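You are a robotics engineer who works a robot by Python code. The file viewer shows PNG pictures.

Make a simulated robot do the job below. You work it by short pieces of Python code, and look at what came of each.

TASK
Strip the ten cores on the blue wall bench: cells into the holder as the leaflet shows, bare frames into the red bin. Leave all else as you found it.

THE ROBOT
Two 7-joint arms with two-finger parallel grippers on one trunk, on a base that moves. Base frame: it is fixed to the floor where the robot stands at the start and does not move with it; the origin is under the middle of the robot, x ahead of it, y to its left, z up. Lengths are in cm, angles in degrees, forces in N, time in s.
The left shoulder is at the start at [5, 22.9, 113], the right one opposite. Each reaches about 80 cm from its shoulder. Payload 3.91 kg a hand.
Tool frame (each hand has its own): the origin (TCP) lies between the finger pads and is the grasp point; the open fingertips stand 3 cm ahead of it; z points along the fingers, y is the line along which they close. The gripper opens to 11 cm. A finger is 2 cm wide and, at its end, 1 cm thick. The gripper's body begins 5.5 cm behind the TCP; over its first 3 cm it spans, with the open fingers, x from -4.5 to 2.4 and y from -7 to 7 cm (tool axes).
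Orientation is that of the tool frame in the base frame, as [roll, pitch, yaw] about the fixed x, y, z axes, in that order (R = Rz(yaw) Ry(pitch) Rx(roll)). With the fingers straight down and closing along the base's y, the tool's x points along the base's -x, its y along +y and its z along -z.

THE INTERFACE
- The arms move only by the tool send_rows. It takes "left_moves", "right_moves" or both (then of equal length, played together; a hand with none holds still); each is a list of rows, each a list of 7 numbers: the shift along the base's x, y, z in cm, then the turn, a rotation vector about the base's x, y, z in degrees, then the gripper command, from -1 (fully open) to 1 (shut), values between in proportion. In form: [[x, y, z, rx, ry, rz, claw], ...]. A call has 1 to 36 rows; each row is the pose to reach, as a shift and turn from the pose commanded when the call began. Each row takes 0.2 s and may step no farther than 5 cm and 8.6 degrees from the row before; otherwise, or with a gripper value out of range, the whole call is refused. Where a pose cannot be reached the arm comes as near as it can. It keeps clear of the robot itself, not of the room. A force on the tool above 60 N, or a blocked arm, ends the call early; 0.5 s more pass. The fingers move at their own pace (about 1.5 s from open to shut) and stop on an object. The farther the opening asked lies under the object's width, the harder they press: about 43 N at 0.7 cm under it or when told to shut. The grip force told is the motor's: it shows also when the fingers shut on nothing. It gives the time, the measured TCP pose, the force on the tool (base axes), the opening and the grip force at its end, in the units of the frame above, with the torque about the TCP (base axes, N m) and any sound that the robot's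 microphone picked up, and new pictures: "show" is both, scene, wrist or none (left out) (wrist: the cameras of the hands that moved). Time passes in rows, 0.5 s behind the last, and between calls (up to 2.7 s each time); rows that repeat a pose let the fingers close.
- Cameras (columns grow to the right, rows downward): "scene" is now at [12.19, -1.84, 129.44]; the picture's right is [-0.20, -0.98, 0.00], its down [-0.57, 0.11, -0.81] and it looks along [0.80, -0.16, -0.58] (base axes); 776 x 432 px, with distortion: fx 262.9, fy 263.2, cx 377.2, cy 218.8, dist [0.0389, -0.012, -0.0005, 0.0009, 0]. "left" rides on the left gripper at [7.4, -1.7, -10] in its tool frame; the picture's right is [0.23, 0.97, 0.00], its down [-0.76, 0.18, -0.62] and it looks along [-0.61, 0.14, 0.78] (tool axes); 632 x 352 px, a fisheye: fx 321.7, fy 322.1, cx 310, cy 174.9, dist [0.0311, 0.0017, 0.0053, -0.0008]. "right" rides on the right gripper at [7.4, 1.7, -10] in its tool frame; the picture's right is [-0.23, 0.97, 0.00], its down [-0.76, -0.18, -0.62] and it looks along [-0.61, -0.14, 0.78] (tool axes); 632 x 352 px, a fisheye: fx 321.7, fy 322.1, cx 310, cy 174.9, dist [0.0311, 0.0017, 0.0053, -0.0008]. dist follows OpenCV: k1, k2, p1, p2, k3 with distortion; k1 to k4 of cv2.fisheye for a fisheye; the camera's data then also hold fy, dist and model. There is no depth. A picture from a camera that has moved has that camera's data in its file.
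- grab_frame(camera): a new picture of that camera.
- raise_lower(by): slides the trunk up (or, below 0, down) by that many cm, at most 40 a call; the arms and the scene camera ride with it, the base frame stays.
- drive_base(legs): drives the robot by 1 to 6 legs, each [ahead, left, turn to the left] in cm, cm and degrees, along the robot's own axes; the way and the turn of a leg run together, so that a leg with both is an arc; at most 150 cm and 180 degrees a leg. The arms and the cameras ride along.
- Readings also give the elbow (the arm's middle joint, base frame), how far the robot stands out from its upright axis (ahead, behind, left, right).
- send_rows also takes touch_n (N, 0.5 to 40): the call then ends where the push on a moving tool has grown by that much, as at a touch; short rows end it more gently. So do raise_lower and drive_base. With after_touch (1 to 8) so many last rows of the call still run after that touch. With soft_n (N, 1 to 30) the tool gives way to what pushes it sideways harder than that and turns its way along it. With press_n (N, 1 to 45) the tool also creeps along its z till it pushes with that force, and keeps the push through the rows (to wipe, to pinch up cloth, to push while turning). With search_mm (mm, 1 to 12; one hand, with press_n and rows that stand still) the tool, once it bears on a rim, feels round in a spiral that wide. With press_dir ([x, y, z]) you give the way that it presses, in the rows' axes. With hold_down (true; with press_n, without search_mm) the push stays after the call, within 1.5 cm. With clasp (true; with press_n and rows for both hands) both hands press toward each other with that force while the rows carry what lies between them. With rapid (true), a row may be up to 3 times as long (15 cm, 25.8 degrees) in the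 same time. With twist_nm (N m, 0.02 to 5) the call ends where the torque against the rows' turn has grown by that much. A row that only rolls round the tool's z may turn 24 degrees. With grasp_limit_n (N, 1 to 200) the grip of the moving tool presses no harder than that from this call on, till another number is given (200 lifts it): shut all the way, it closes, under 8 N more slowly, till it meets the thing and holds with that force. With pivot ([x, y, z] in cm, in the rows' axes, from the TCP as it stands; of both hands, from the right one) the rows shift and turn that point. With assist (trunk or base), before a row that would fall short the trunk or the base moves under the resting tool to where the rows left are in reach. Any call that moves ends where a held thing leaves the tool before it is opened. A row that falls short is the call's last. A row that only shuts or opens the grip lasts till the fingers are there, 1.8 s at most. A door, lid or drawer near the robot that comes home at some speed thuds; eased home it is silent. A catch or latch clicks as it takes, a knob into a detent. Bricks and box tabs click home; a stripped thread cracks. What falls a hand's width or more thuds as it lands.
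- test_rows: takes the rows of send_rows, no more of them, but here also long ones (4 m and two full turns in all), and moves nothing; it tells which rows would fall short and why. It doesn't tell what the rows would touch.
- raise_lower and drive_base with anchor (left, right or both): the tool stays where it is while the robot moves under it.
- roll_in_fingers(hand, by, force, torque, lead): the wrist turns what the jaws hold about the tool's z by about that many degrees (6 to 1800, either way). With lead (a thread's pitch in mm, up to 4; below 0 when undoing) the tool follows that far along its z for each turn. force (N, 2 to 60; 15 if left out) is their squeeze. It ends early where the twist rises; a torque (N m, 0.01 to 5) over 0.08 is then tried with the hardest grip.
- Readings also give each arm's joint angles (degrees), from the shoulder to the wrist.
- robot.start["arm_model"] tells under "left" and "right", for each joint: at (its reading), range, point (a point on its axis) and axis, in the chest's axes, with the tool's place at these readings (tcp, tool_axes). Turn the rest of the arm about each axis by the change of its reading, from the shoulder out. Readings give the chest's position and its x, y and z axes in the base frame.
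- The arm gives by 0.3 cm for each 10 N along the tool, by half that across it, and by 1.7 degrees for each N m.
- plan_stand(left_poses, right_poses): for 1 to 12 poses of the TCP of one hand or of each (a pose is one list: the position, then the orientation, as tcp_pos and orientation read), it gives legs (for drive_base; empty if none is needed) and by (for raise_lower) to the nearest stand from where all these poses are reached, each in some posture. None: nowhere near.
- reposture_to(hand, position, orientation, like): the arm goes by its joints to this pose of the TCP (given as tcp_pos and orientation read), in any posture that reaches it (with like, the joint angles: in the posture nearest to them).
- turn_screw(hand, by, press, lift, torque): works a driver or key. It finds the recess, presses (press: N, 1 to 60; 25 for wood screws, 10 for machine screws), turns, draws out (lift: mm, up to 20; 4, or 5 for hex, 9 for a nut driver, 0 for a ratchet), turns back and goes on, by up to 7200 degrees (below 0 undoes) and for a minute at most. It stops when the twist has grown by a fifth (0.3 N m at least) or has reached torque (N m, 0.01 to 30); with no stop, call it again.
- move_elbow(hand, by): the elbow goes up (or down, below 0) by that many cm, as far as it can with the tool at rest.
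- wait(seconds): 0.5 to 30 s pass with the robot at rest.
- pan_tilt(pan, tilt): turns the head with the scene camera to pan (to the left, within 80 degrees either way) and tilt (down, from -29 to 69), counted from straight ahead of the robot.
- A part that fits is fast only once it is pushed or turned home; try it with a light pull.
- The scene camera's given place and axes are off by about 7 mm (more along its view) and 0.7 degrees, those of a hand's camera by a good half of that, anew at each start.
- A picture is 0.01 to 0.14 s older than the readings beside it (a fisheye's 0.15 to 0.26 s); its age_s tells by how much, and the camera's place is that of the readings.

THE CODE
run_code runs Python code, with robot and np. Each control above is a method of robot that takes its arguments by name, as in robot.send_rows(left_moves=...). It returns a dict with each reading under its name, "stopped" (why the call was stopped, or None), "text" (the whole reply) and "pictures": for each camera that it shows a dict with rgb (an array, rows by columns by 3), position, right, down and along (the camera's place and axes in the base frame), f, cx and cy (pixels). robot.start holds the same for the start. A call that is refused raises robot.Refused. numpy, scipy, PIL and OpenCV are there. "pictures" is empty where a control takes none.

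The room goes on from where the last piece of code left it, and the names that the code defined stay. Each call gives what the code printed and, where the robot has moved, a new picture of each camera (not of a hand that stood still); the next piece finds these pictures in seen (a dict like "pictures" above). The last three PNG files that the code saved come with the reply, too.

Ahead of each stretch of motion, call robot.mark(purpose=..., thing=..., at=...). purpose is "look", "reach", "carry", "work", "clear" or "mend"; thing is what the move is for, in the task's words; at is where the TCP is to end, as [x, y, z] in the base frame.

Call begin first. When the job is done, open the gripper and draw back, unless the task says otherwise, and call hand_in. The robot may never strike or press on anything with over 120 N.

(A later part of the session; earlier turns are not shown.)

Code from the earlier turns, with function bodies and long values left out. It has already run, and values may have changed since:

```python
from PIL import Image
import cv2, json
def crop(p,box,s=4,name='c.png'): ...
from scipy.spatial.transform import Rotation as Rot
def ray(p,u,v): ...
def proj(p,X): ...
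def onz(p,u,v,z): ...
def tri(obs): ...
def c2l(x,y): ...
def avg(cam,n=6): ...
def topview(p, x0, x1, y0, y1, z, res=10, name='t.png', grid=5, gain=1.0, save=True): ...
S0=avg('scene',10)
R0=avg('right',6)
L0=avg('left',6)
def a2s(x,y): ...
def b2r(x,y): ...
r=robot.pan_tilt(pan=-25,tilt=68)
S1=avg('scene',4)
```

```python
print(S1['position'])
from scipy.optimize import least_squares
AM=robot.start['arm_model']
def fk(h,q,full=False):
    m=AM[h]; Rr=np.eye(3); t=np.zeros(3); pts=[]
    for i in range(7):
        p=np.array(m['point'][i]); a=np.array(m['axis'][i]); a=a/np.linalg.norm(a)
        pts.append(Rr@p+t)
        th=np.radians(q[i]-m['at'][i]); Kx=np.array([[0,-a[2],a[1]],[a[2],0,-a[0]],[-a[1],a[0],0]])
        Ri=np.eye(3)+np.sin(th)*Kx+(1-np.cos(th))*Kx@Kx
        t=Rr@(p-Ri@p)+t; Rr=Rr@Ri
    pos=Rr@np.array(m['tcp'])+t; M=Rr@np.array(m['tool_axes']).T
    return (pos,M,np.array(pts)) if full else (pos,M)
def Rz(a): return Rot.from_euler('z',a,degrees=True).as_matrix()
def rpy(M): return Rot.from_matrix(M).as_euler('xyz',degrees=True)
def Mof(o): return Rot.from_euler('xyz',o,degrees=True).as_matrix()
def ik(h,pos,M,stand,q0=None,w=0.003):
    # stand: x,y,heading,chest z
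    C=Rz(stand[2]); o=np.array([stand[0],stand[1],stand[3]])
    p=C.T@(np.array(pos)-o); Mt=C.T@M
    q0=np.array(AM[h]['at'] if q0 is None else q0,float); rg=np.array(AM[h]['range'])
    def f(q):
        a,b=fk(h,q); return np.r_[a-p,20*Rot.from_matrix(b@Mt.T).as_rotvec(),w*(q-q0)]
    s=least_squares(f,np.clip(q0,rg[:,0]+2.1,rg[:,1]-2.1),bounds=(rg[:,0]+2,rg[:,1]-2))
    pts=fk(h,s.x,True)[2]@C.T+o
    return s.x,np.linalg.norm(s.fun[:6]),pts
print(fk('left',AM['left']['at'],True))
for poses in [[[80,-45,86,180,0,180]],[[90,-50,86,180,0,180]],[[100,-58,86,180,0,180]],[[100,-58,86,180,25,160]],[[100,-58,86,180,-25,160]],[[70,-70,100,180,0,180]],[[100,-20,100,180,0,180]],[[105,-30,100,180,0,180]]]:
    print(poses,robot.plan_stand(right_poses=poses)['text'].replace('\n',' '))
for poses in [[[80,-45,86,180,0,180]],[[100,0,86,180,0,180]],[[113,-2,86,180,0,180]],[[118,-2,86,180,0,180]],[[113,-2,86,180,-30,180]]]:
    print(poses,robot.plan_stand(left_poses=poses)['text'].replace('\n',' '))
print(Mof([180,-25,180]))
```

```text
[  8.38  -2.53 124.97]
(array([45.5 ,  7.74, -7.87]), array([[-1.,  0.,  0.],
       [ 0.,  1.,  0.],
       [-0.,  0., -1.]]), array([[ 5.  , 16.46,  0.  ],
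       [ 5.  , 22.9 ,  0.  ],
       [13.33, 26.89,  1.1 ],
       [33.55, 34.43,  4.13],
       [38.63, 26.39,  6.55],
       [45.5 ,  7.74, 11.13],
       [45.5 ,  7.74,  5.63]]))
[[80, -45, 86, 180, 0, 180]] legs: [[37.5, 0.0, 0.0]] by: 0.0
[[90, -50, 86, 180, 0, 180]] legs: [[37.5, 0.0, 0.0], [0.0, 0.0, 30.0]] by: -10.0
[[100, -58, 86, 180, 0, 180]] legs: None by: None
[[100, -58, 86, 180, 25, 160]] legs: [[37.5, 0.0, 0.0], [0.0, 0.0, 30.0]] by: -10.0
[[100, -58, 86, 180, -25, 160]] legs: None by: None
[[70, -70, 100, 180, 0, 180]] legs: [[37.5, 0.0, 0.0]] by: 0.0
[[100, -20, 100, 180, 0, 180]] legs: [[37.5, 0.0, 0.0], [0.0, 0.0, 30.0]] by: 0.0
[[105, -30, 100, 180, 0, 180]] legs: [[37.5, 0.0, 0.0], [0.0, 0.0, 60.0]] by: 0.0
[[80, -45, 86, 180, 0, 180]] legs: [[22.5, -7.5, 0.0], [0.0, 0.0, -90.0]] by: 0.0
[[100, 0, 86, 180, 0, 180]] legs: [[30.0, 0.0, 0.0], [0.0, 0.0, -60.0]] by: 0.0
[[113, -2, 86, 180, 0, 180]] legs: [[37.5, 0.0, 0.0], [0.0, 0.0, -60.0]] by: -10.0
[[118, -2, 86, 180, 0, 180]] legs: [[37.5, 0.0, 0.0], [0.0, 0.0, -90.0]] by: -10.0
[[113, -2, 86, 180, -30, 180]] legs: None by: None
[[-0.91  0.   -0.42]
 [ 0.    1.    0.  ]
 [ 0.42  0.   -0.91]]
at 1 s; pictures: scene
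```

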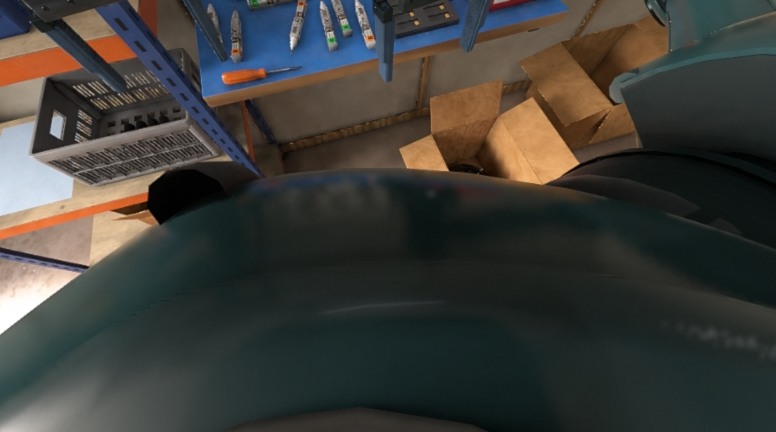

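```python
def onplane(p,u,v,P0,n):
    d=ray(p,u,v); o=np.array(p['position']); return o+d*np.dot(np.array(P0)-o,n)/np.dot(d,n)
n=np.array([np.cos(np.radians(-7.3)),np.sin(np.radians(-7.3)),0])
F=[71.25,14.5,0]
for nm,uv in [('beam3 top',(150,215.5)),('beam3 bot',(150,227)),('beam2',(200,321)),('beam4 bot',(100,14)),('post L',(253,212)),('post R',(268,212)),('post R2',(275,212)),('post L top',(176,5)),('post R top',(210,5))]:
    print(nm,onplane(S0,*uv,F,n))
crop(S0,(150,0,350,270),4.5,'a.png')
crop(L0,(0,200,160,352),6,'b.png')
crop(L0,(230,30,480,280),4,'c.png')
```

```text
beam3 top [74.7  41.46 92.53]
beam3 bot [74.91 43.05 89.14]
beam2 [75.26 45.81 49.96]
beam4 bot [ 73.33  30.74 130.77]
post L [71.68 17.84 92.47]
post R [71.22 14.29 92.31]
post R2 [71.01 12.62 92.24]
post L top [ 71.8   18.81 131.98]
post R top [ 71.14  13.66 132.05]
at 1 s; pictures: a.png, b.png, c.png
```

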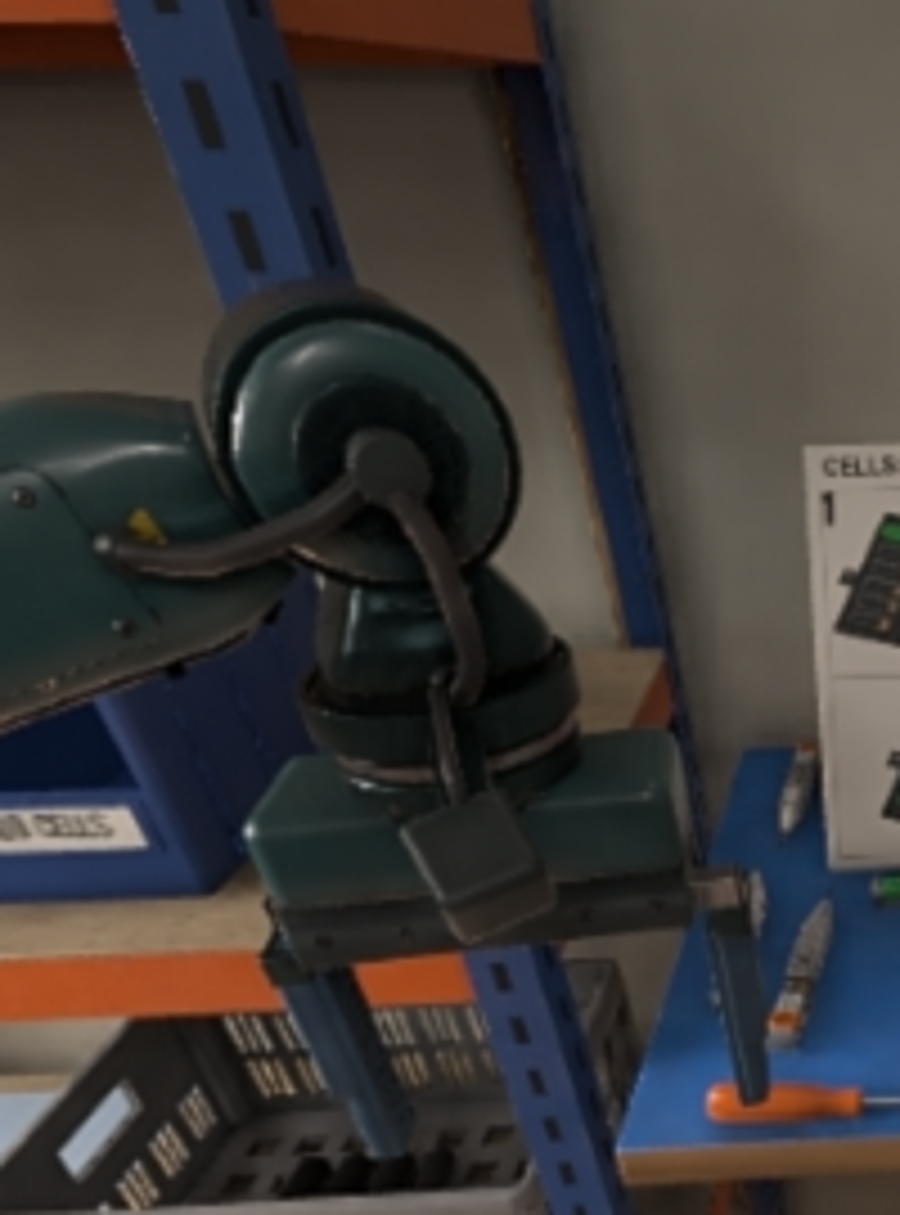

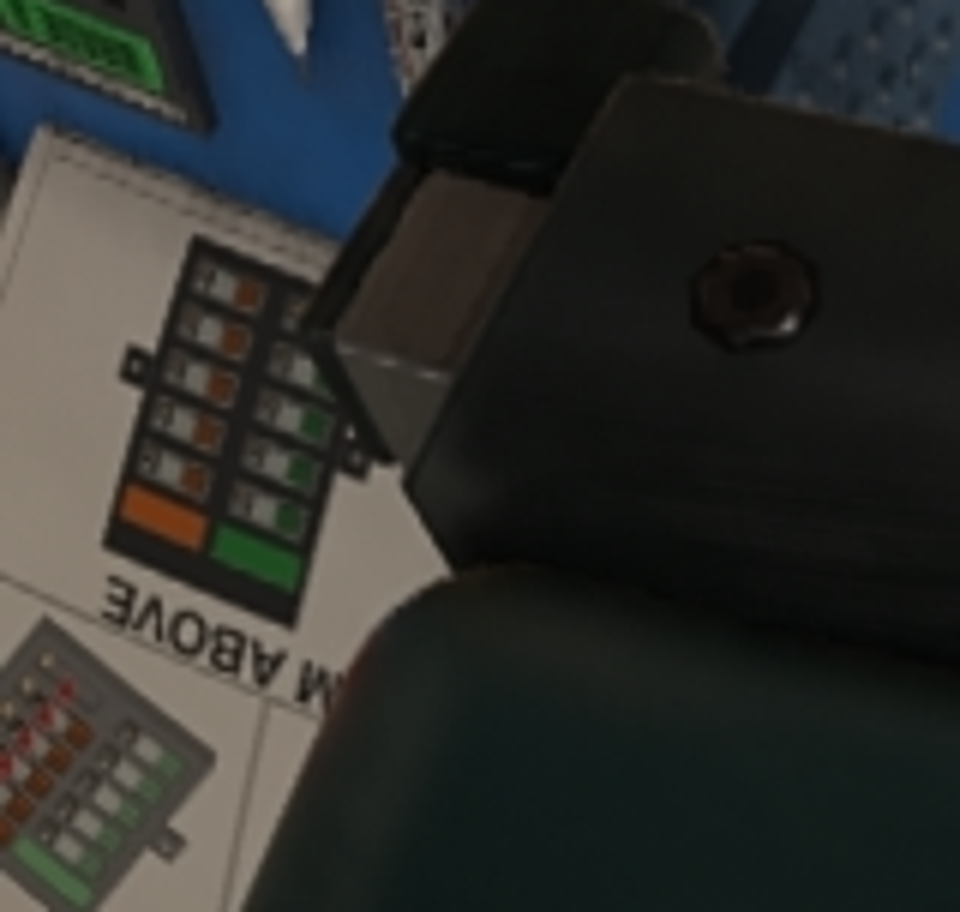

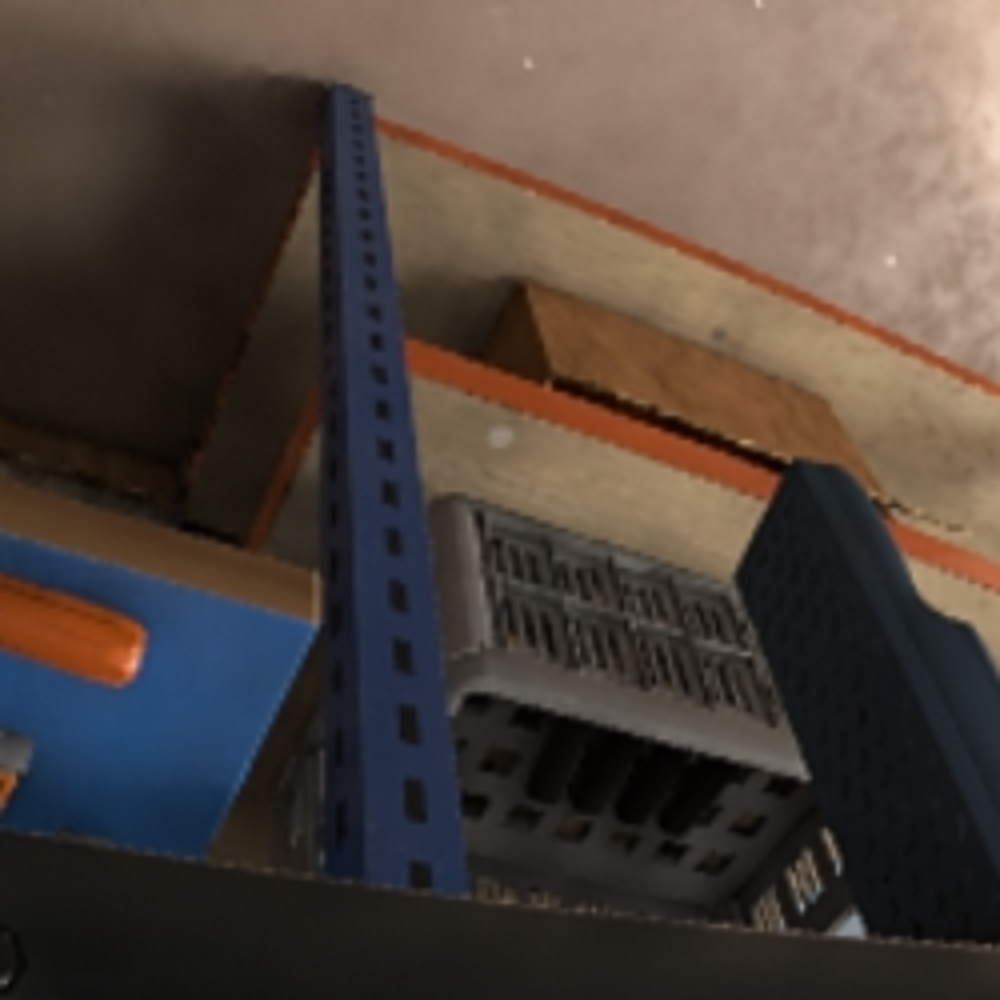

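```python
from scipy.spatial.transform import Slerp
def unit(v): v=np.array(v,float); return v/np.linalg.norm(v)
def az(a): return np.array([np.cos(np.radians(a)),np.sin(np.radians(a)),0])
UP=np.array([0,0,1.])
def Mxz(x,z):
    z=unit(z); x=np.array(x,float); x=unit(x-z*(x@z)); return np.stack([x,np.cross(z,x),z],1)
def Mdown(cam_az,tilt=0):
    # tilt>0: wrist leans toward the camera side
    t=np.radians(tilt); z=-UP*np.cos(t)-az(cam_az)*np.sin(t); return Mxz(az(cam_az),z)
st=(0.38,0.27,0,113)
p0=np.array([45.5,7.63,105.17]); M0=Mof([180,0,180])
for nm,M1 in [('cam near',Mxz(az(-160),az(-70))),('cam far',Mxz(az(20),az(-70)))]:
    q=np.array(AM['left']['at']); sl=Slerp([0,1],Rot.from_matrix([M0,M1])); p1=np.array([30,0,102])
    print(nm,np.degrees(Rot.from_matrix(M1@M0.T).magnitude()))
    for s in np.linspace(0,1,9):
        q,e,pts=ik('left',p0+(p1-p0)*s,sl(s).as_matrix(),st,q)
        print(np.round(q),round(e,2),pts[3],pts[5])
st=(30,-4,0,113)
for nm,p,a in [('6',(68,-19,87),173),('8',(65,-27,87),173),('4',(88.5,-8,87),83),('3',(74,1,87),173),('5',(83,-17,87),-35),('hold',(77,-46,88),83),('hold',(64,-37,88),83),('bin',(66,-66,102),173),('vise',(58,-12,103),200)]:
    q,e,pts=ik('right',p,Mdown(a),st); print(nm,np.round(q),round(e,2),pts[3])
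```

```text
cam near 91.72794107235052
[  98.   25.  -80.   94.  -82.  103. -109.] 0.0 [ 34.    34.52 117.18] [ 45.5    7.63 124.17]
[  94.   31.  -76.  103.  -82.   94. -104.] 0.0 [ 32.84  37.5  115.32] [ 42.86  10.33 123.41]
[  89.   37.  -72.  112.  -83.   84. -100.] 0.0 [ 31.32  40.27 113.22] [ 40.11  12.86 121.92]
[ 84.  43. -69. 121. -86.  73. -96.] 0.0 [ 29.42  42.75 110.99] [ 37.3   15.09 119.76]
[ 77.  48. -67. 129. -91.  61. -92.] 0.0 [ 27.2   44.87 108.74] [ 34.46  16.88 116.99]
[  69.   52.  -66.  136. -100.   48.  -87.] 0.0 [ 24.82  46.49 106.42] [ 31.63  18.12 113.7 ]
[  58.   54.  -64.  141. -114.   37.  -81.] 0.0 [ 22.37  47.36 103.45] [ 28.83  18.74 110.02]
[  43.   53.  -60.  142. -125.   25.  -81.] 1.03 [19.66 47.03 99.15] [ 27.43  18.72 105.67]
[  22.   48.  -52.  142. -132.   16.  -89.] 1.39 [14.88 45.01 93.05] [ 25.04  17.84 100.97]
cam far 165.89395573943364
[  98.   25.  -80.   94.  -82.  103. -109.] 0.0 [ 34.    34.52 117.18] [ 45.5    7.63 124.17]
[  99.   27.  -81.  109.  -93.   98. -113.] 0.0 [ 33.48  35.55 117.7 ] [ 38.74   6.45 123.15]
[ 100.   29.  -83.  123. -106.   94. -117.] 0.0 [ 33.03  36.43 118.  ] [ 32.38   6.51 120.96]
[ 100.   31.  -88.  135. -122.   90. -121.] 0.0 [ 32.64  37.22 117.94] [ 27.01   7.68 117.83]
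[ 102.   31.  -96.  142. -138.   85. -126.] 1.18 [ 32.46  37.33 118.61] [ 24.05   8.73 114.64]
[ 105.   29. -108.  142. -157.   74. -131.] 4.31 [ 32.47  36.75 119.86] [ 24.34   9.13 111.17]
[  79.   46.  -89.  142. -162.   49. -170.] 5.99 [ 27.93  44.13 108.84] [ 26.92  14.08 109.36]
[ 102.   48. -107.  142. -162.   30. -170.] 7.76 [ 27.21  44.91 116.98] [ 27.66  15.45 110.98]
[ 119.   42. -117.  142. -162.   19. -170.] 10.49 [ 27.04  42.62 123.85] [ 27.34  14.38 113.52]
6 [  60.   42.  -70.  118. -109.  100. -102.] 0.0 [ 56.37 -46.38 101.63]
8 [  56.   60.  -66.  127. -107.   95. -110.] 0.0 [ 49.67 -52.79 104.07]
4 [  74.    3.  -71.   49. -114.   93.  -41.] 0.0 [ 65.09 -26.85 105.27]
3 [  70.    4.  -78.   83. -111.   97.  -98.] 0.0 [ 64.34 -27.29 102.81]
5 [ 108.   26. -145.  104. -162.   14. -170.] 16.06 [ 62.37 -39.66 120.29]
hold [  59.   65.  -59.   88. -103.   92.  -63.] 0.0 [ 48.1  -54.27 106.37]
hold [  55.   79.  -64.  126. -100.   86.  -37.] 0.0 [ 41.69 -57.01 109.32]
bin [  14.   95.   -6.   85.  -90.   98. -170.] 4.04 [ 36.31 -57.79 116.01]
vise [ 82.  26. -62. 131. -79. 113. -95.] 0.0 [ 63.45 -38.99 109.93]
at 1 s; pictures: none, as the robot has not moved
```

```python
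STATE={'last':robot.start}
CMD={h:dict(p=np.array(robot.start[h+'_tcp_pos'],float),M=Mof(robot.start[h+'_orientation']),g=-1.0) for h in('left','right')}
def G(gap): return float(np.clip(1-2*gap/11.0,-1,1))
def sync(r,hands=('left','right')):
    STATE['last']=r
    for h in hands:
        CMD[h]['p']=np.array(r[h+'_tcp_pos'],float); CMD[h]['M']=Mof(r[h+'_orientation'])
def brief(r,hands=('left','right')):
    print('t',r['time_s'],'stopped:',r['stopped'],'| base',r['robot x, y, heading'],'chest z',r['chest position'][2])
    for h in hands:
        print(' ',h,r[h+'_tcp_pos'],r[h+'_orientation'],'F',r[h+'_wrist_force'],'T',r[h+'_wrist_torque'],'gap',r[h+'_finger_gap'],'gf',r[h+'_gripper_force'],'q',r[h+'_joint angles'],'el',r[h+'_elbow'])
    known=('time_s','left_','right_','trunk travel','robot x','stands out','chest ','head pan')
    for ln in r['text'].split('\n'):
        if ln and not ln.startswith(known): print('  >>',ln)
def build(h,wps,step=3.5,rstep=8.0,n=None,blend=True):
    # wps: list of (pos, M or None, grip or None); gives absolute poses, one for each row
    c=CMD[h]; Ps=[c['p']];Ms=[c['M']];Gs=[c['g']]
    for w in wps:
        Ps.append(Ps[-1] if w[0] is None else np.array(w[0],float)); Ms.append(Ms[-1] if w[1] is None else w[1]); Gs.append(Gs[-1] if (len(w)<3 or w[2] is None) else w[2])
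    cost=[max(np.linalg.norm(Ps[i+1]-Ps[i])/step,np.degrees(Rot.from_matrix(Ms[i+1]@Ms[i].T).magnitude())/rstep,1e-3) for i in range(len(wps))]
    T=np.r_[0,np.cumsum(cost)]; N=max(int(np.ceil(T[-1]))+(1 if T[-1]>3 else 0),1)
    if n: N=max(N,n)
    if N>3:
        w=np.ones(N); w[0]=w[-1]=0.5; ts=np.cumsum(w)/w.sum()*T[-1]
    else: ts=np.arange(1,N+1)/N*T[-1]
    ts=np.minimum(ts,T[-1])
    sl=Slerp(T,Rot.from_matrix(Ms)); Ps=np.array(Ps)
    return [(np.array([np.interp(t,T,Ps[:,k]) for k in range(3)]),sl(t).as_matrix(),float(np.interp(t,T,Gs))) for t in ts]
def torows(h,poses):
    c=CMD[h]
    return [[*map(float,p-c['p']),*map(float,np.degrees(Rot.from_matrix(M@c['M'].T).as_rotvec())),float(np.clip(g,-1,1))] for p,M,g in poses]
def plan(left=None,right=None,step=3.5,rstep=8.0):
    d={h:w for h,w in(('left',left),('right',right)) if w}
    n=max(len(build(h,w,step,rstep)) for h,w in d.items())
    return {h:build(h,w,step,rstep,n) for h,w in d.items()}
def play(pl,show='none',quiet=False,**kw):
    n=len(next(iter(pl.values()))); i=0
    while i<n:
        m=n-i if n-i<=36 else min(36,(n-i+1)//2 if n-i<=72 else 36)
        part={h:v[i:i+m] for h,v in pl.items()}
        r=robot.send_rows(**{h+'_moves':torows(h,v) for h,v in part.items()},show=show,**kw)
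        STATE['last']=r
        for h,v in part.items():
            CMD[h]['g']=v[-1][2]
            err=np.linalg.norm(np.array(r[h+'_tcp_pos'])-v[-1][0])
            if r['stopped'] or kw.get('press_n') or kw.get('soft_n'): sync(r,[h])
            else:
                CMD[h]['p']=v[-1][0].copy(); CMD[h]['M']=v[-1][1].copy()
                if err>0.4: print('!! off by',h,round(err,2))
        if r['stopped']: break
        i+=m
    if not quiet or r['stopped']: brief(r,list(pl))
    return r
def go(left=None,right=None,step=3.5,rstep=8.0,**kw): return play(plan(left,right,step,rstep),**kw)
def test(left=None,right=None):
    pl=plan(left,right); n=len(next(iter(pl.values()))); k=int(np.ceil(n/36))
    r=robot.test_rows(**{h+'_moves':torows(h,v[::-1][::k][::-1]) for h,v in pl.items()}); print(r['text'])
def stand():
    r=STATE['last']; b=r['robot x, y, heading']; return (r['chest position'][0],r['chest position'][1],b[2],r['chest position'][2])
def sim(h,poses,st=None,q=None,every=3):
    st=st or stand(); q=np.array(STATE['last'][h+'_joint angles']) if q is None else q
    for i,(p,M,g) in enumerate(poses):
        q,e,pts=ik(h,p,M,st,q)
        if i%every==0 or i==len(poses)-1 or e>0.3: print(i,p,np.round(q),'err %.2f'%e,'elbow',pts[3])
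    return q
def Mpoint(azim,pitch):  # camera on top, fingers toward azim, pitch down
    return Mdown(azim,-(90-pitch))
print(Mpoint(-45,30))
wl=[([29,9,91],Mxz(az(-135),az(-45)*np.cos(.5)-UP*np.sin(.5)),G(4))]
sim('left',build('left',wl)); test(left=wl)
wl=[([29,9,91],Mdown(180),G(4))]
sim('left',build('left',wl)); test(left=wl)
wl=[([29,9,91],Mpoint(-45,30),G(4))]
sim('left',build('left',wl)); test(left=wl)
```

```text
[[ 0.35 -0.71  0.61]
 [-0.35 -0.71 -0.61]
 [ 0.87 -0.   -0.5 ]]
0 [ 44.67   7.7  104.46] [  96.   28.  -79.   98.  -83.  100. -107.] err 0.00 elbow [ 33.16  35.69 116.37]
3 [ 39.72   8.11 100.21] [ 86.  44. -76. 123. -93.  80. -86.] err 0.00 elbow [ 28.86  42.81 111.84]
6 [34.77  8.52 95.96] [  71.   57.  -77.  142. -118.   62.  -65.] err 0.54 elbow [ 22.71  47.84 107.47]
7 [33.12  8.66 94.54] [  66.   60.  -79.  142. -125.   53.  -63.] err 2.61 elbow [ 20.83  48.81 106.37]
8 [31.47  8.79 93.13] [  53.   64.  -76.  142. -137.   42.  -61.] err 4.26 elbow [ 17.64  49.89 104.22]
9 [29.82  8.93 91.71] [  18.   64.  -54.  142. -155.   32.  -61.] err 5.07 elbow [10.79 49.91 98.77]
10 [29.  9. 91.] [ -11.   52.  -31.  142. -152.   30.  -80.] err 5.03 elbow [ 2.99 46.75 93.19]
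left hand would fall short: row 8, 9, 10, 11 (row 8: joint 4 at its end (1 is at the shoulder); short by 2.0 cm and 7.0 degrees; the last pose is in reach with the trunk moved by 10.0 cm; with assist the robot looks for a place from which the rows are in reach)
0 [ 44.31   7.73 104.16] [  97.   27.  -80.   97.  -82.  102. -108.] err 0.00 elbow [ 33.44  34.98 116.59]
3 [37.25  8.31 98.09] [ 91.  32. -83. 116. -86.  97. -96.] err 0.00 elbow [ 32.32  37.77 113.55]
6 [30.18  8.9  92.01] [ 84.  35. -88. 131. -95.  92. -84.] err 0.00 elbow [ 31.52  38.93 110.24]
7 [29.  9. 91.] [ 83.  35. -90. 133. -97.  91. -82.] err 0.00 elbow [ 31.43  38.97 109.61]
every row is in reach
0 [ 45.03   7.67 104.78] [  97.   27.  -79.   95.  -81.  102. -107.] err 0.00 elbow [ 33.43  35.01 116.63]
3 [ 42.28   7.9  102.41] [ 91.  36. -76. 105. -78.  91. -86.] err 0.00 elbow [ 31.42  39.3  113.7 ]
6 [ 39.54   8.12 100.05] [ 84.  46. -75. 117. -80.  77. -65.] err 0.00 elbow [ 28.07  43.65 110.94]
9 [36.79  8.35 97.69] [ 76.  56. -74. 129. -89.  61. -43.] err 0.00 elbow [ 23.66  47.4  108.79]
12 [34.04  8.58 95.33] [  65.   64.  -75.  141. -109.   47.  -14.] err 0.00 elbow [ 19.08  49.93 106.94]
13 [33.12  8.66 94.54] [  61.   66.  -75.  142. -116.   43.   -6.] err 0.83 elbow [ 17.96  50.32 106.26]
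14 [32.21  8.73 93.76] [  55.   67.  -74.  142. -122.   38.    2.] err 2.06 elbow [ 16.87  50.58 105.39]
15 [31.29  8.81 92.97] [  46.   67.  -70.  142. -131.   35.   10.] err 3.20 elbow [ 15.34  50.72 103.82]
16 [30.37  8.89 92.18] [  28.   66.  -58.  142. -140.   33.   15.] err 4.18 elbow [ 12.62  50.44 100.8 ]
17 [29.46  8.96 91.39] [  -0.   57.  -37.  142. -145.   34.   10.] err 4.94 elbow [ 6.66 48.2  95.05]
18 [29.  9. 91.] [ -16.   44.  -23.  142. -141.   39.   -4.] err 5.21 elbow [ 0.64 43.7  90.33]
left hand would fall short: row 15, 16, 17, 18, 19 (row 15: joint 4 at its end (1 is at the shoulder); short by 1.3 cm and 8.0 degrees; the last pose is in reach with the trunk moved by 10.0 cm; with assist the robot looks for a place from which the rows are in reach)
at 1 s; pictures: scene
```

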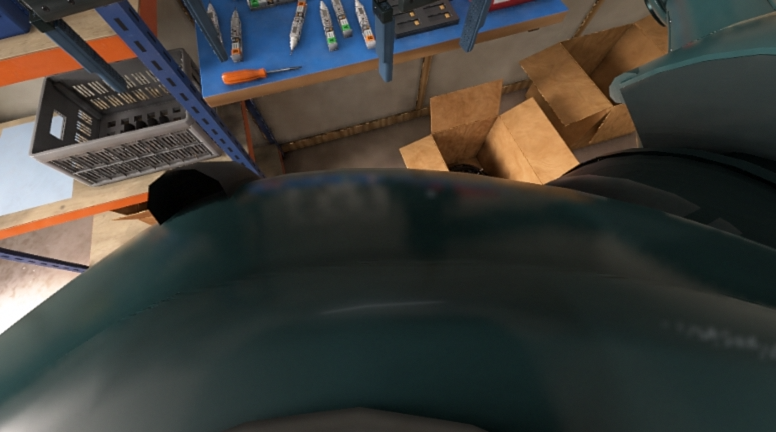

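```python
robot.mark(purpose='reach',thing='the cores on the blue wall bench',at=[64.8,-26.6,110.5])
r=robot.raise_lower(by=7); sync(r); brief(r)
r=go(left=[([27,9,97],Mdown(180),G(4))])
print(r['stands out'])
r=robot.drive_base(legs=[[29.6,-4.3,0]]); sync(r); brief(r)
r=robot.pan_tilt(pan=-22,tilt=44); STATE['last']=r
```

```text
t 2.8 stopped: None | base [0.38, 0.27, -0.0] chest z 119.99
  left [45.51, 7.8, 111.91] [-180.0, 0.0, 179.9] F [0.2, -0.3, 0.0] T [-0.02, -0.02, -0.01] gap 10.99 gf 0.1 q [97.9, 25.5, -80.0, 93.6, -81.9, 102.8, -110.3] el [33.44, 34.3, 124.15]
  right [35.19, -22.42, 110.29] [-180.0, 0.1, 179.9] F [-0.2, -0.9, -0.2] T [-0.03, -0.03, 0.01] gap 11.0 gf 0.0 q [76.4, 54.4, -53.7, 125.2, -81.7, 115.0, -109.9] el [23.98, -46.85, 116.66]
!! off by left 0.43
t 4.9 stopped: None | base [0.38, 0.27, -0.0] chest z 119.94
  left [26.77, 8.92, 97.36] [-180.0, 0.1, -180.0] F [0.3, -0.2, -0.8] T [0.0, 0.0, -0.02] gap 3.98 gf 0.0 q [86.0, 33.9, -95.2, 137.0, -97.8, 87.4, -76.5] el [31.96, 38.65, 117.86]
  >> left joints allow a turn about the tool's z of: [90.0, -250.0]
[39.6, 29.5, 44.5, 54.1]
t 7.2 stopped: None | base [27.7, -4.71, -0.4] chest z 119.97
  left [54.93, 4.32, 97.2] [-180.0, 0.0, 179.8] F [0.4, 0.3, 0.7] T [0.02, 0.03, 0.01] gap 3.98 gf 0.1 q [85.9, 33.9, -95.2, 136.9, -97.8, 87.4, -76.7] el [59.85, 33.99, 118.17]
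  right [62.97, -27.05, 110.56] [-179.9, 0.0, 179.8] F [-0.1, 0.0, 0.4] T [0.02, -0.05, 0.0] gap 11.0 gf 0.0 q [76.3, 54.4, -53.7, 125.3, -81.8, 115.0, -109.8] el [51.81, -51.72, 116.46]
at 8 s; pictures: scene, right, left
```

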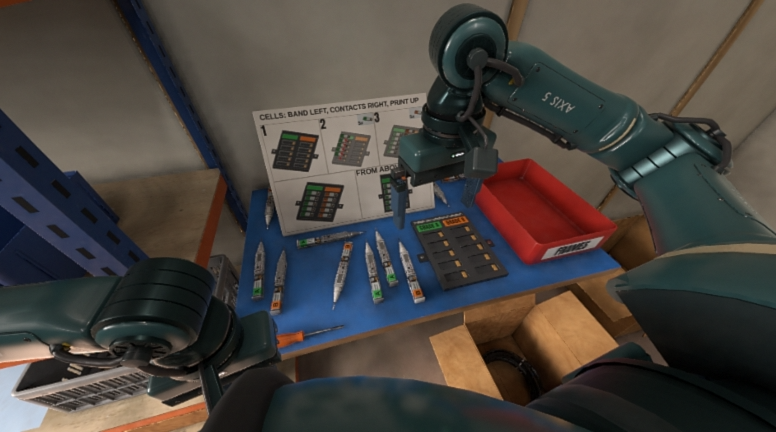

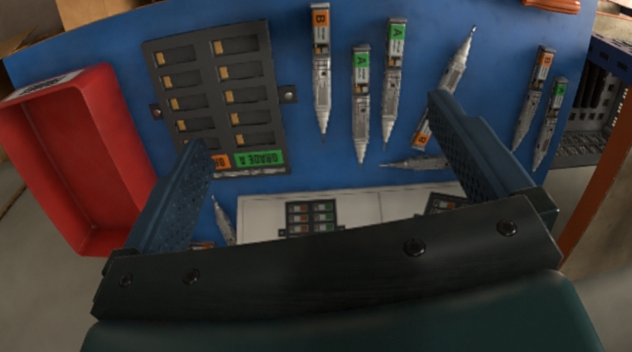

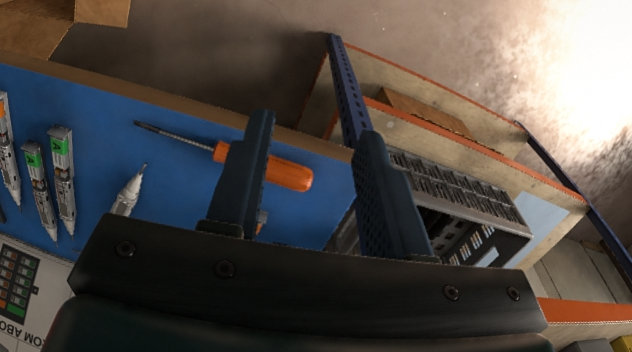

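```python
S2=avg('scene',10);R2=avg('right',10);L2=avg('left',10)
def enh(p,gain=1.0,gamma=0.75):
    q=dict(p); q['rgb']=np.clip(255*(p['rgb']/255.*gain)**gamma,0,255).astype(np.uint8); return q
crop(enh(R2),(130,0,450,190),4.5,'a.png')
crop(enh(S2),(230,160,530,350),5,'b.png')
crop(enh(L2),(0,80,180,260),6,'c.png')
```

```text
at 8 s; pictures: a.png, b.png, c.png
```

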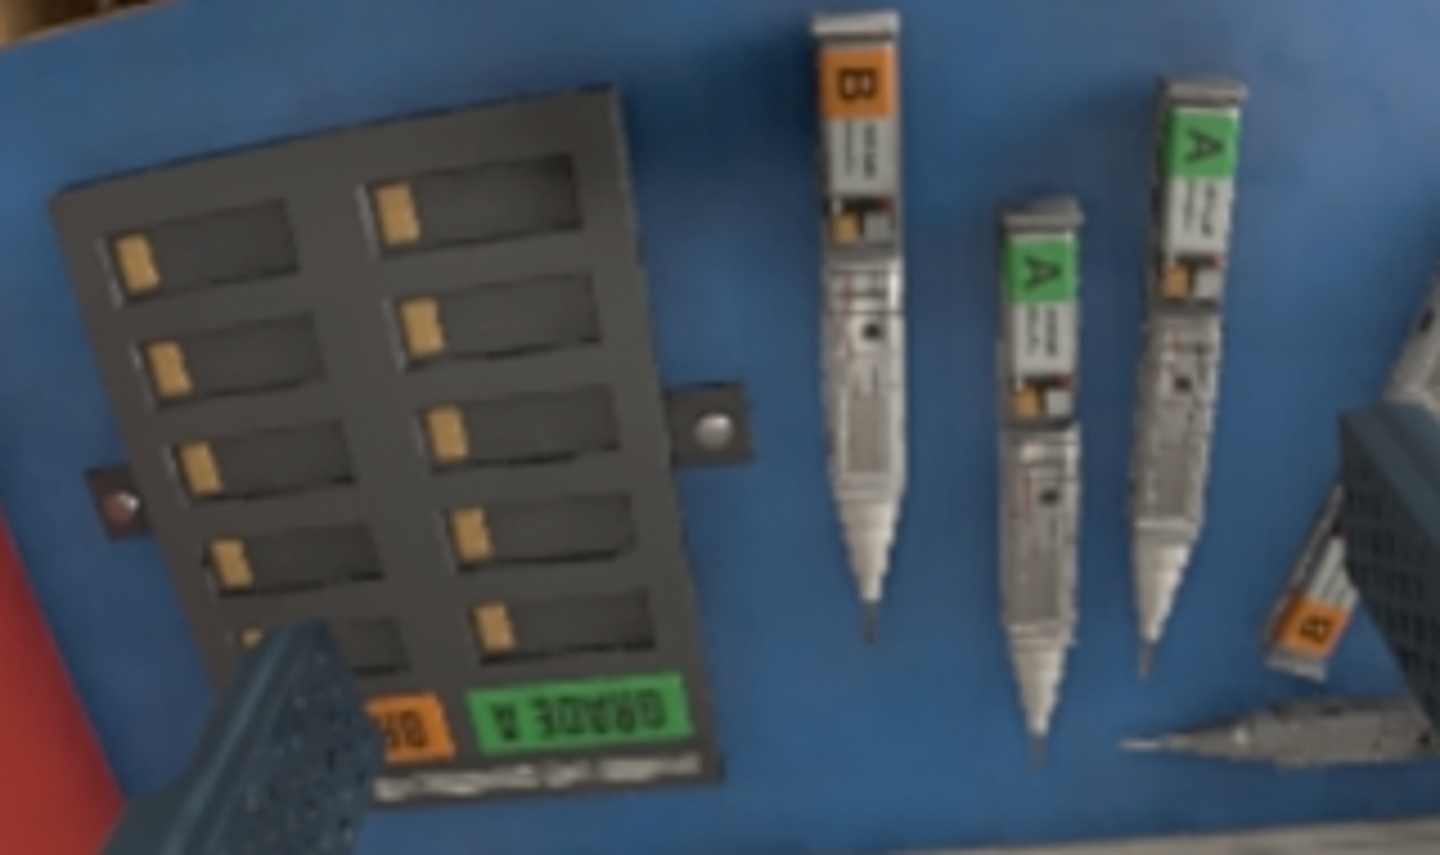

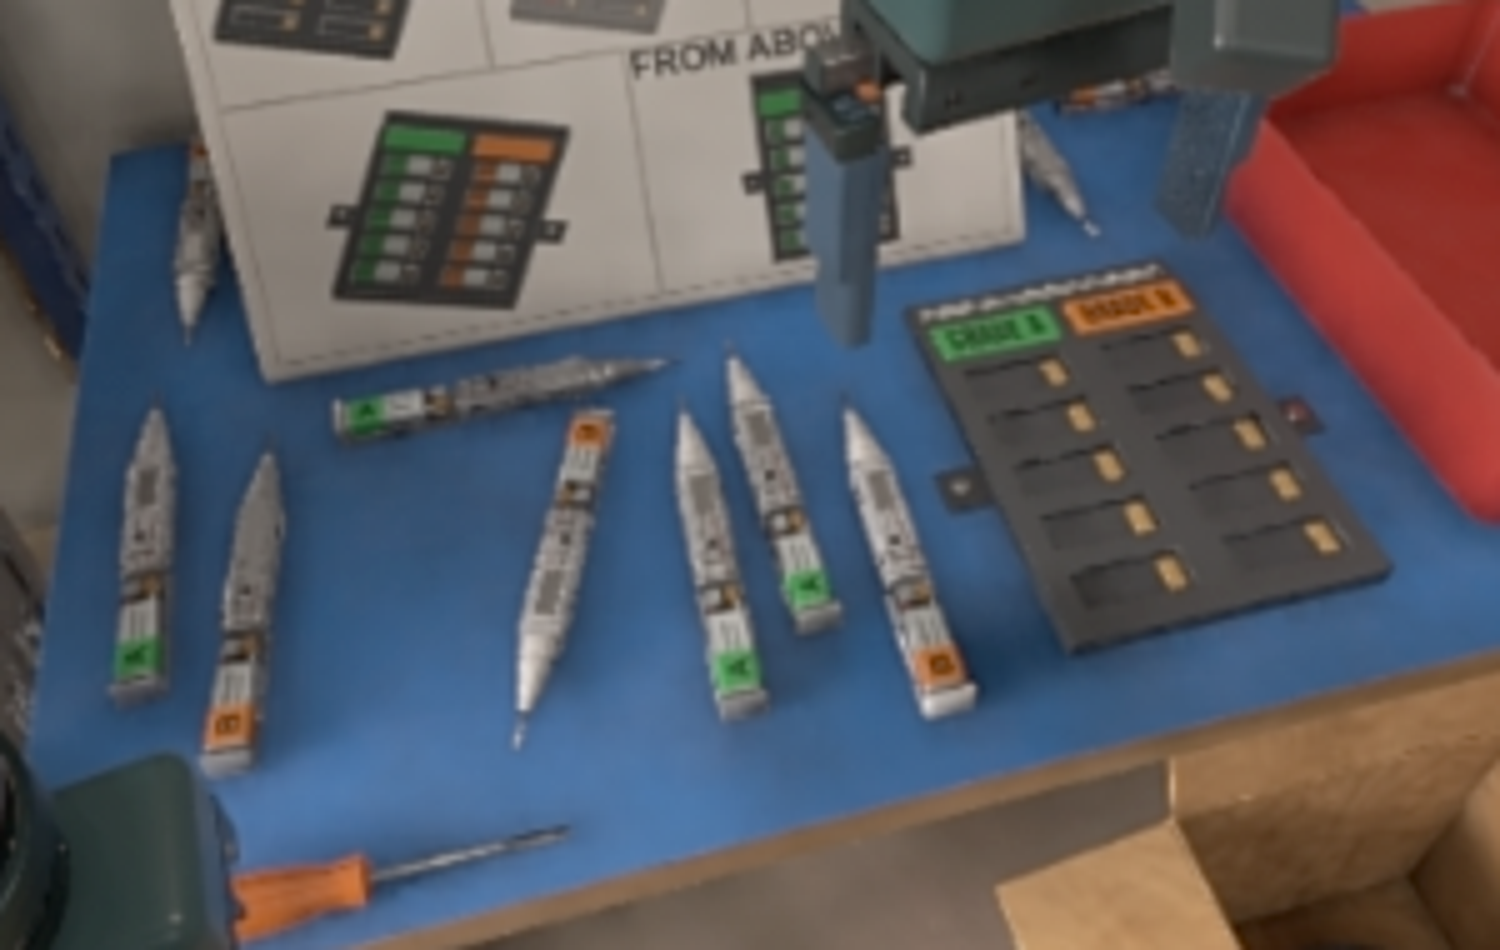

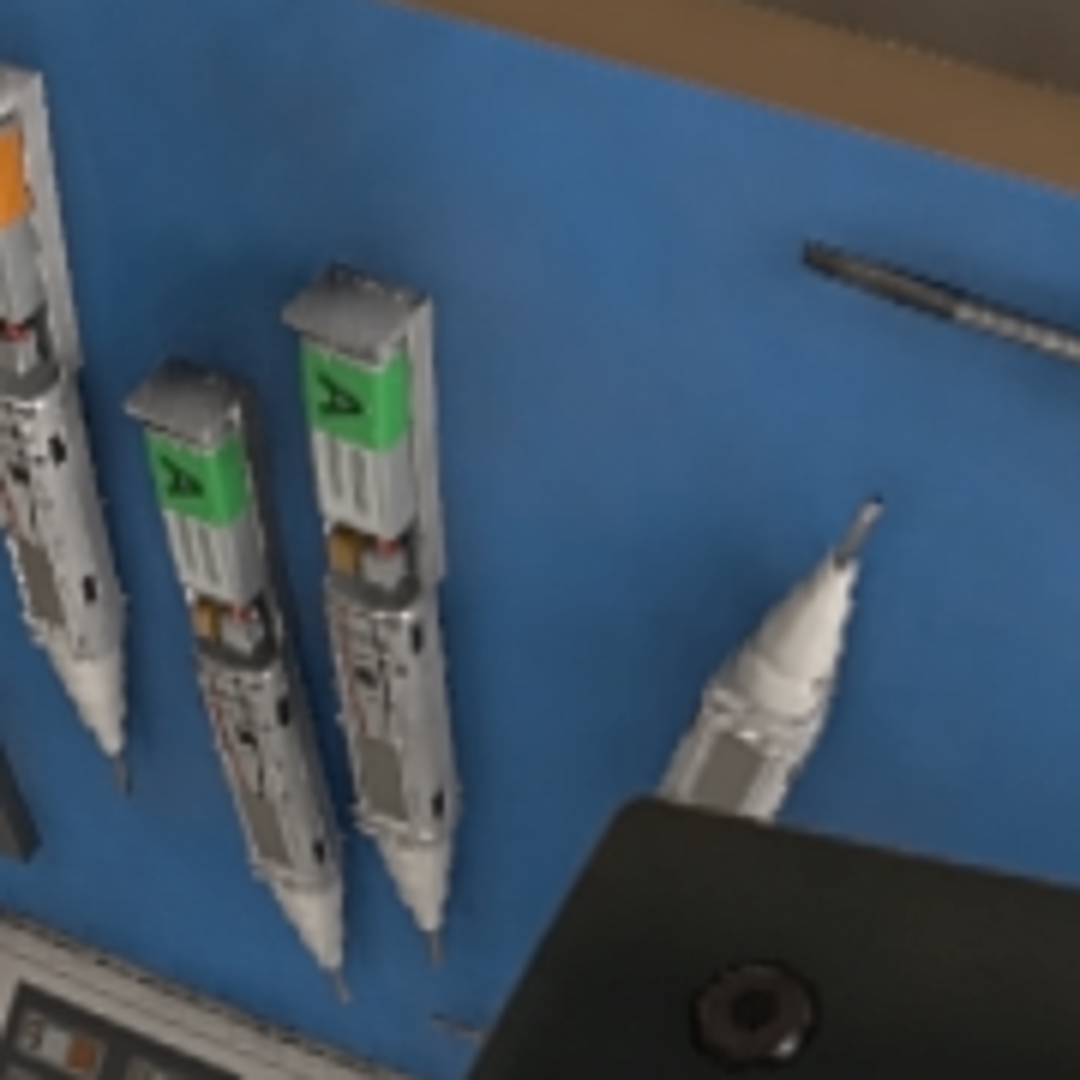

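```python
ra=lambda x,y:(R2,130+x/4.5-.5,y/4.5-.5)
sb=lambda x,y:(S2,230+x/5-.5,160+y/5-.5)
lc=lambda x,y:(L2,x/6-.5,80+y/6-.5)
F={'A6':[ra(1203,146),lc(340,400),sb(738,668)],'A7':[ra(1042,272),lc(183,482),sb(806,586)],
'red6':[ra(1217,261),lc(388,547)],'red7':[ra(1066,383),lc(240,612)],'red8':[ra(886,204),lc(14,331)],
'tip6':[ra(1144,678),lc(436,962)],'tip7':[ra(1037,770),lc(345,1000)],'tip8':[ra(870,640),lc(127,792)],
'corner':[ra(722,772),lc(25,855)],'screw':[ra(714,430),sb(960,488)],'pad':[ra(397,214),sb(1171,573)],'pad5':[ra(493,627),sb(1052,374)],'padB':[ra(136,263),sb(1322,537)],
'cap6a':[ra(1247,92),lc(382,362)],'cap6b':[ra(1162,88),lc(283,318)]}
for k,o in F.items(): print(k,*tri(o[:2]), tri(o) if len(o)>2 else '')
topview(enh(R2),58,96,-58,10,85,20,'t.png')
topview(enh(S2),55,118,-85,15,84.5,13,'u.png')
```

```text
A6 [ 65.64 -18.    86.22] [array([1.7, 2.3]), array([-1. , -3.1])] (array([ 65.57, -18.22,  86.2 ]), [array([-0.3,  2. ]), array([-2.7, -4.1]), array([-1.9, -0.2])])
A7 [ 68.09 -22.38  86.31] [array([1.8, 2.4]), array([-1., -3.])] (array([ 68.04, -22.53,  86.29]), [array([0.3, 2.1]), array([-2. , -3.8]), array([-1.3, -0.2])])
red6 [ 68.69 -17.96  86.11] [array([1.8, 2.4]), array([-1.1, -3.2])] 
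red7 [ 71.19 -22.25  86.17] [array([1.6, 2.1]), array([-0.9, -2.6])] 
red8 [ 65.6  -25.78  86.24] [array([1.6, 2.2]), array([-1. , -2.7])] 
tip6 [ 81.19 -21.14  85.75] [array([1.8, 2.3]), array([-1. , -2.9])] 
tip7 [ 83.9  -24.75  85.73] [array([1.8, 2.2]), array([-0.9, -2.8])] 
tip8 [ 78.08 -28.77  85.82] [array([2.1, 2.6]), array([-1.1, -3.1])] 
corner [ 81.75 -34.11  85.86] [array([2.3, 2.8]), array([-1.2, -3.3])] 
screw [ 69.98 -31.44  86.46] [array([-0.5, -0.5]), array([-0.3, -0.2])] 
pad [ 62.24 -37.22  87.04] [array([-1.2, -0.5]), array([-0.7, -0.2])] 
pad5 [ 73.89 -38.73  87.21] [array([-0., -0.]), array([-0., -0.])] 
padB [ 61.21 -44.13  87.3 ] [array([-1.7, -0.2]), array([-1.,  0.])] 
cap6a [ 64.52 -16.76  86.35] [array([2.1, 2.9]), array([-1.3, -3.9])] 
cap6b [ 64.11 -18.78  86.26] [array([2. , 2.9]), array([-1.3, -3.8])]
at 8 s; pictures: t.png, u.png
```

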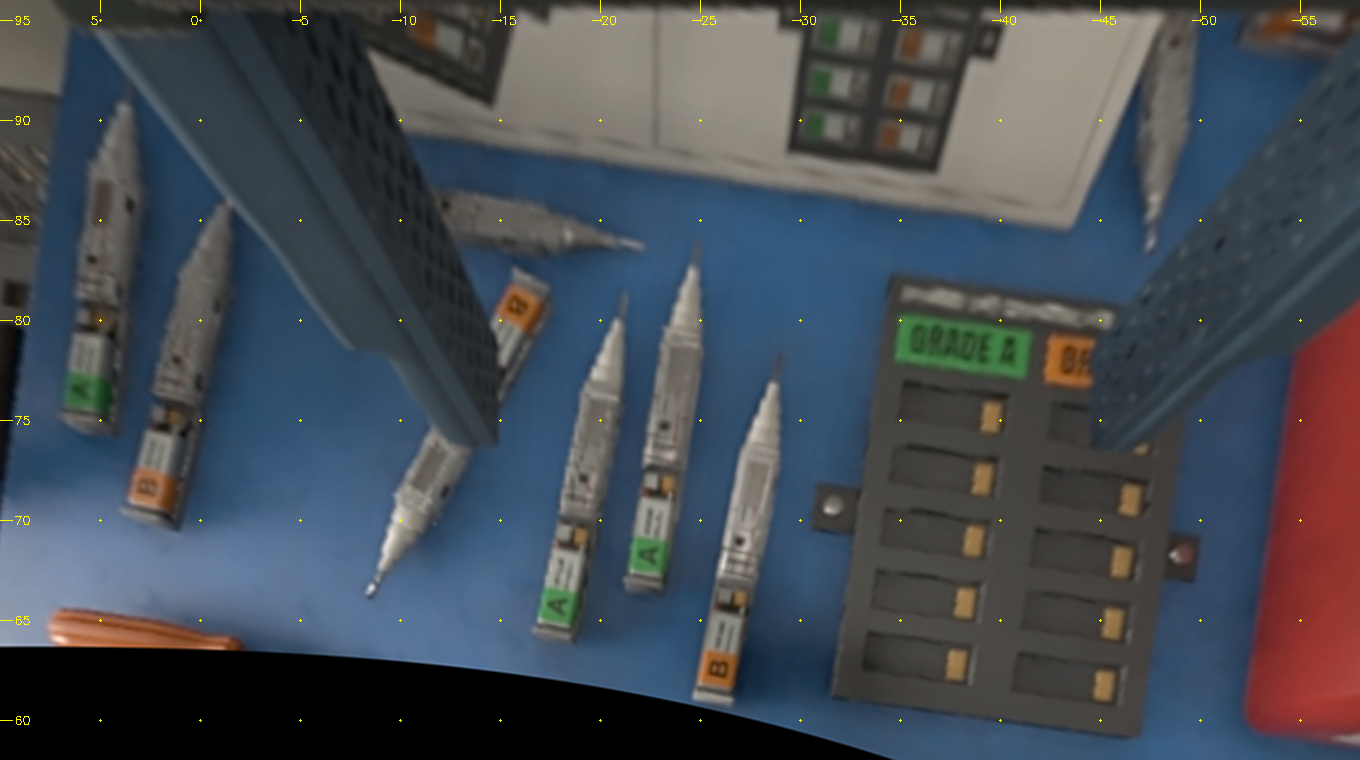

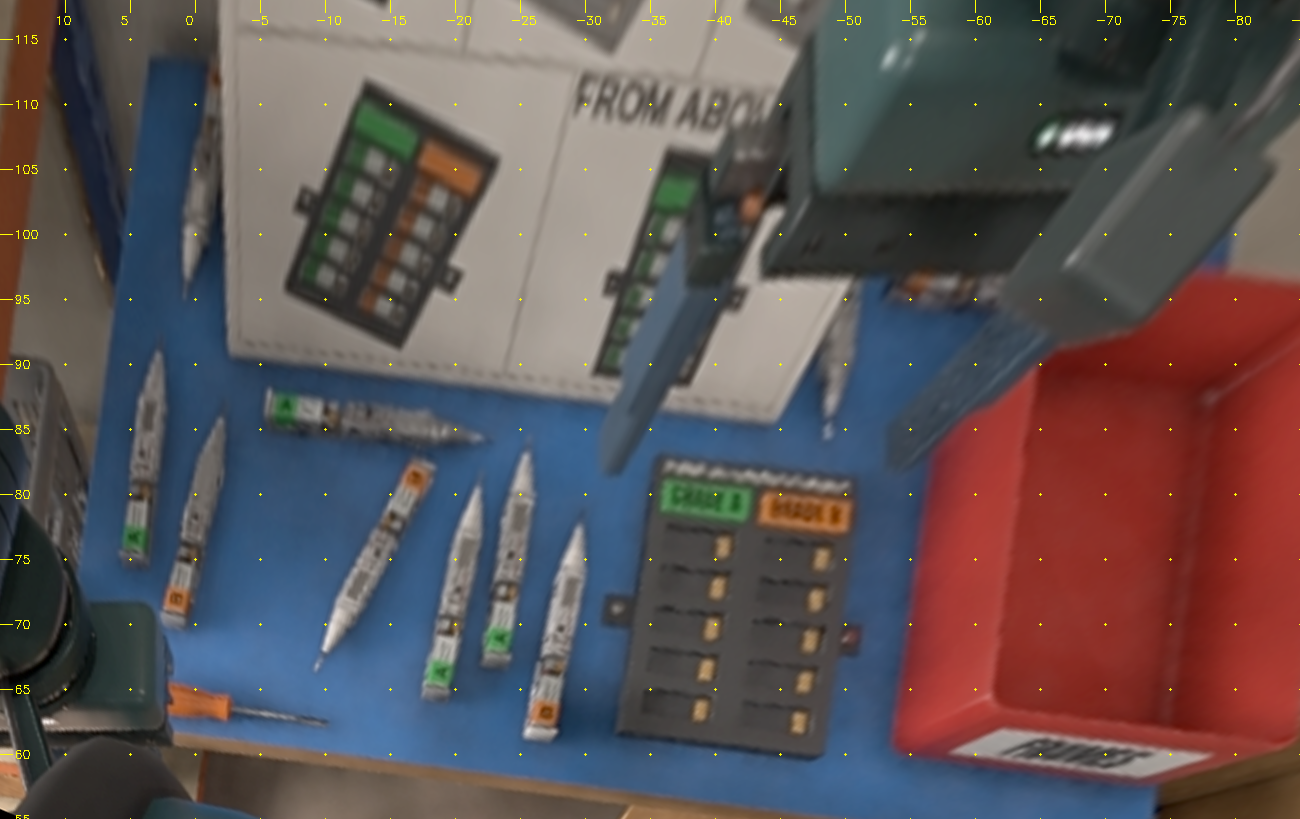

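```python
def snap(h,n=6):
    p=avg(h,n); r=STATE['last']; p['tcp']=np.array(r[h+'_tcp_pos'],float); p['M']=Mof(r[h+'_orientation']); p['gap']=r[h+'_finger_gap']; p['hand']=h; return p
for p,h in((R2,'right'),(L2,'left')):
    r=STATE['last']; p['tcp']=np.array(r[h+'_tcp_pos'],float); p['M']=Mof(r[h+'_orientation']); p['gap']=r[h+'_finger_gap']; p['hand']=h
    print(h,np.round(p['M'].T@(p['position']-p['tcp']),3),[np.round(p['M'].T@p[k],4).tolist() for k in('right','down','along')])
def overlay(p,box,s,name,pts=(),lines=(),gamma=0.7,save=True):
    im=Image.fromarray(enh(p,1,gamma)['rgb']).crop(box); im=np.array(im.resize((int(im.width*s),int(im.height*s)),Image.BICUBIC))
    f=lambda X:((proj(p,X)+.5-np.array(box[:2]))*s)
    for X in pts:
        u=f(X); cv2.circle(im,(int(u[0]),int(u[1])),2,(255,0,255),-1)
    for ln in lines:
        ln=np.array(ln,float); d=np.concatenate([np.linspace(ln[i],ln[i+1],8) for i in range(len(ln)-1)])
        cv2.polylines(im,[np.round(f(d)*16).astype(np.int32)],False,(255,255,0),1,cv2.LINE_AA,4)
    if save: Image.fromarray(im).save(name)
    return im
def fingerlines(p):
    out=[]
    for s in(-1,1):
        y=s*p['gap']/2; T=lambda v:p['tcp']+p['M']@np.array(v)
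        out.append([T([1,y,-2]),T([1,y,3]),T([-1,y,3]),T([-1,y,-2])]); out.append([T([1,y,3]),T([1,y+s,3]),T([1,y+s,0])])
    return out
overlay(R2,(120,60,520,250),3.6,'a.png',lines=fingerlines(R2),gamma=.5)
overlay(L2,(190,80,450,270),5,'b.png',lines=fingerlines(L2),gamma=.5)
crop(enh(S2),(245,85,455,240),7,'c.png')
```

```text
right [ 7.35  1.6  -9.86] [[-0.2262, 0.9741, -0.0018], [-0.7613, -0.178, -0.6235], [-0.6075, -0.1398, 0.7819]]
left [  7.38  -1.66 -10.07] [[0.2284, 0.9735, 0.0006], [-0.7611, 0.179, -0.6235], [-0.6072, 0.1419, 0.7818]]
at 8 s; pictures: a.png, b.png, c.png
```

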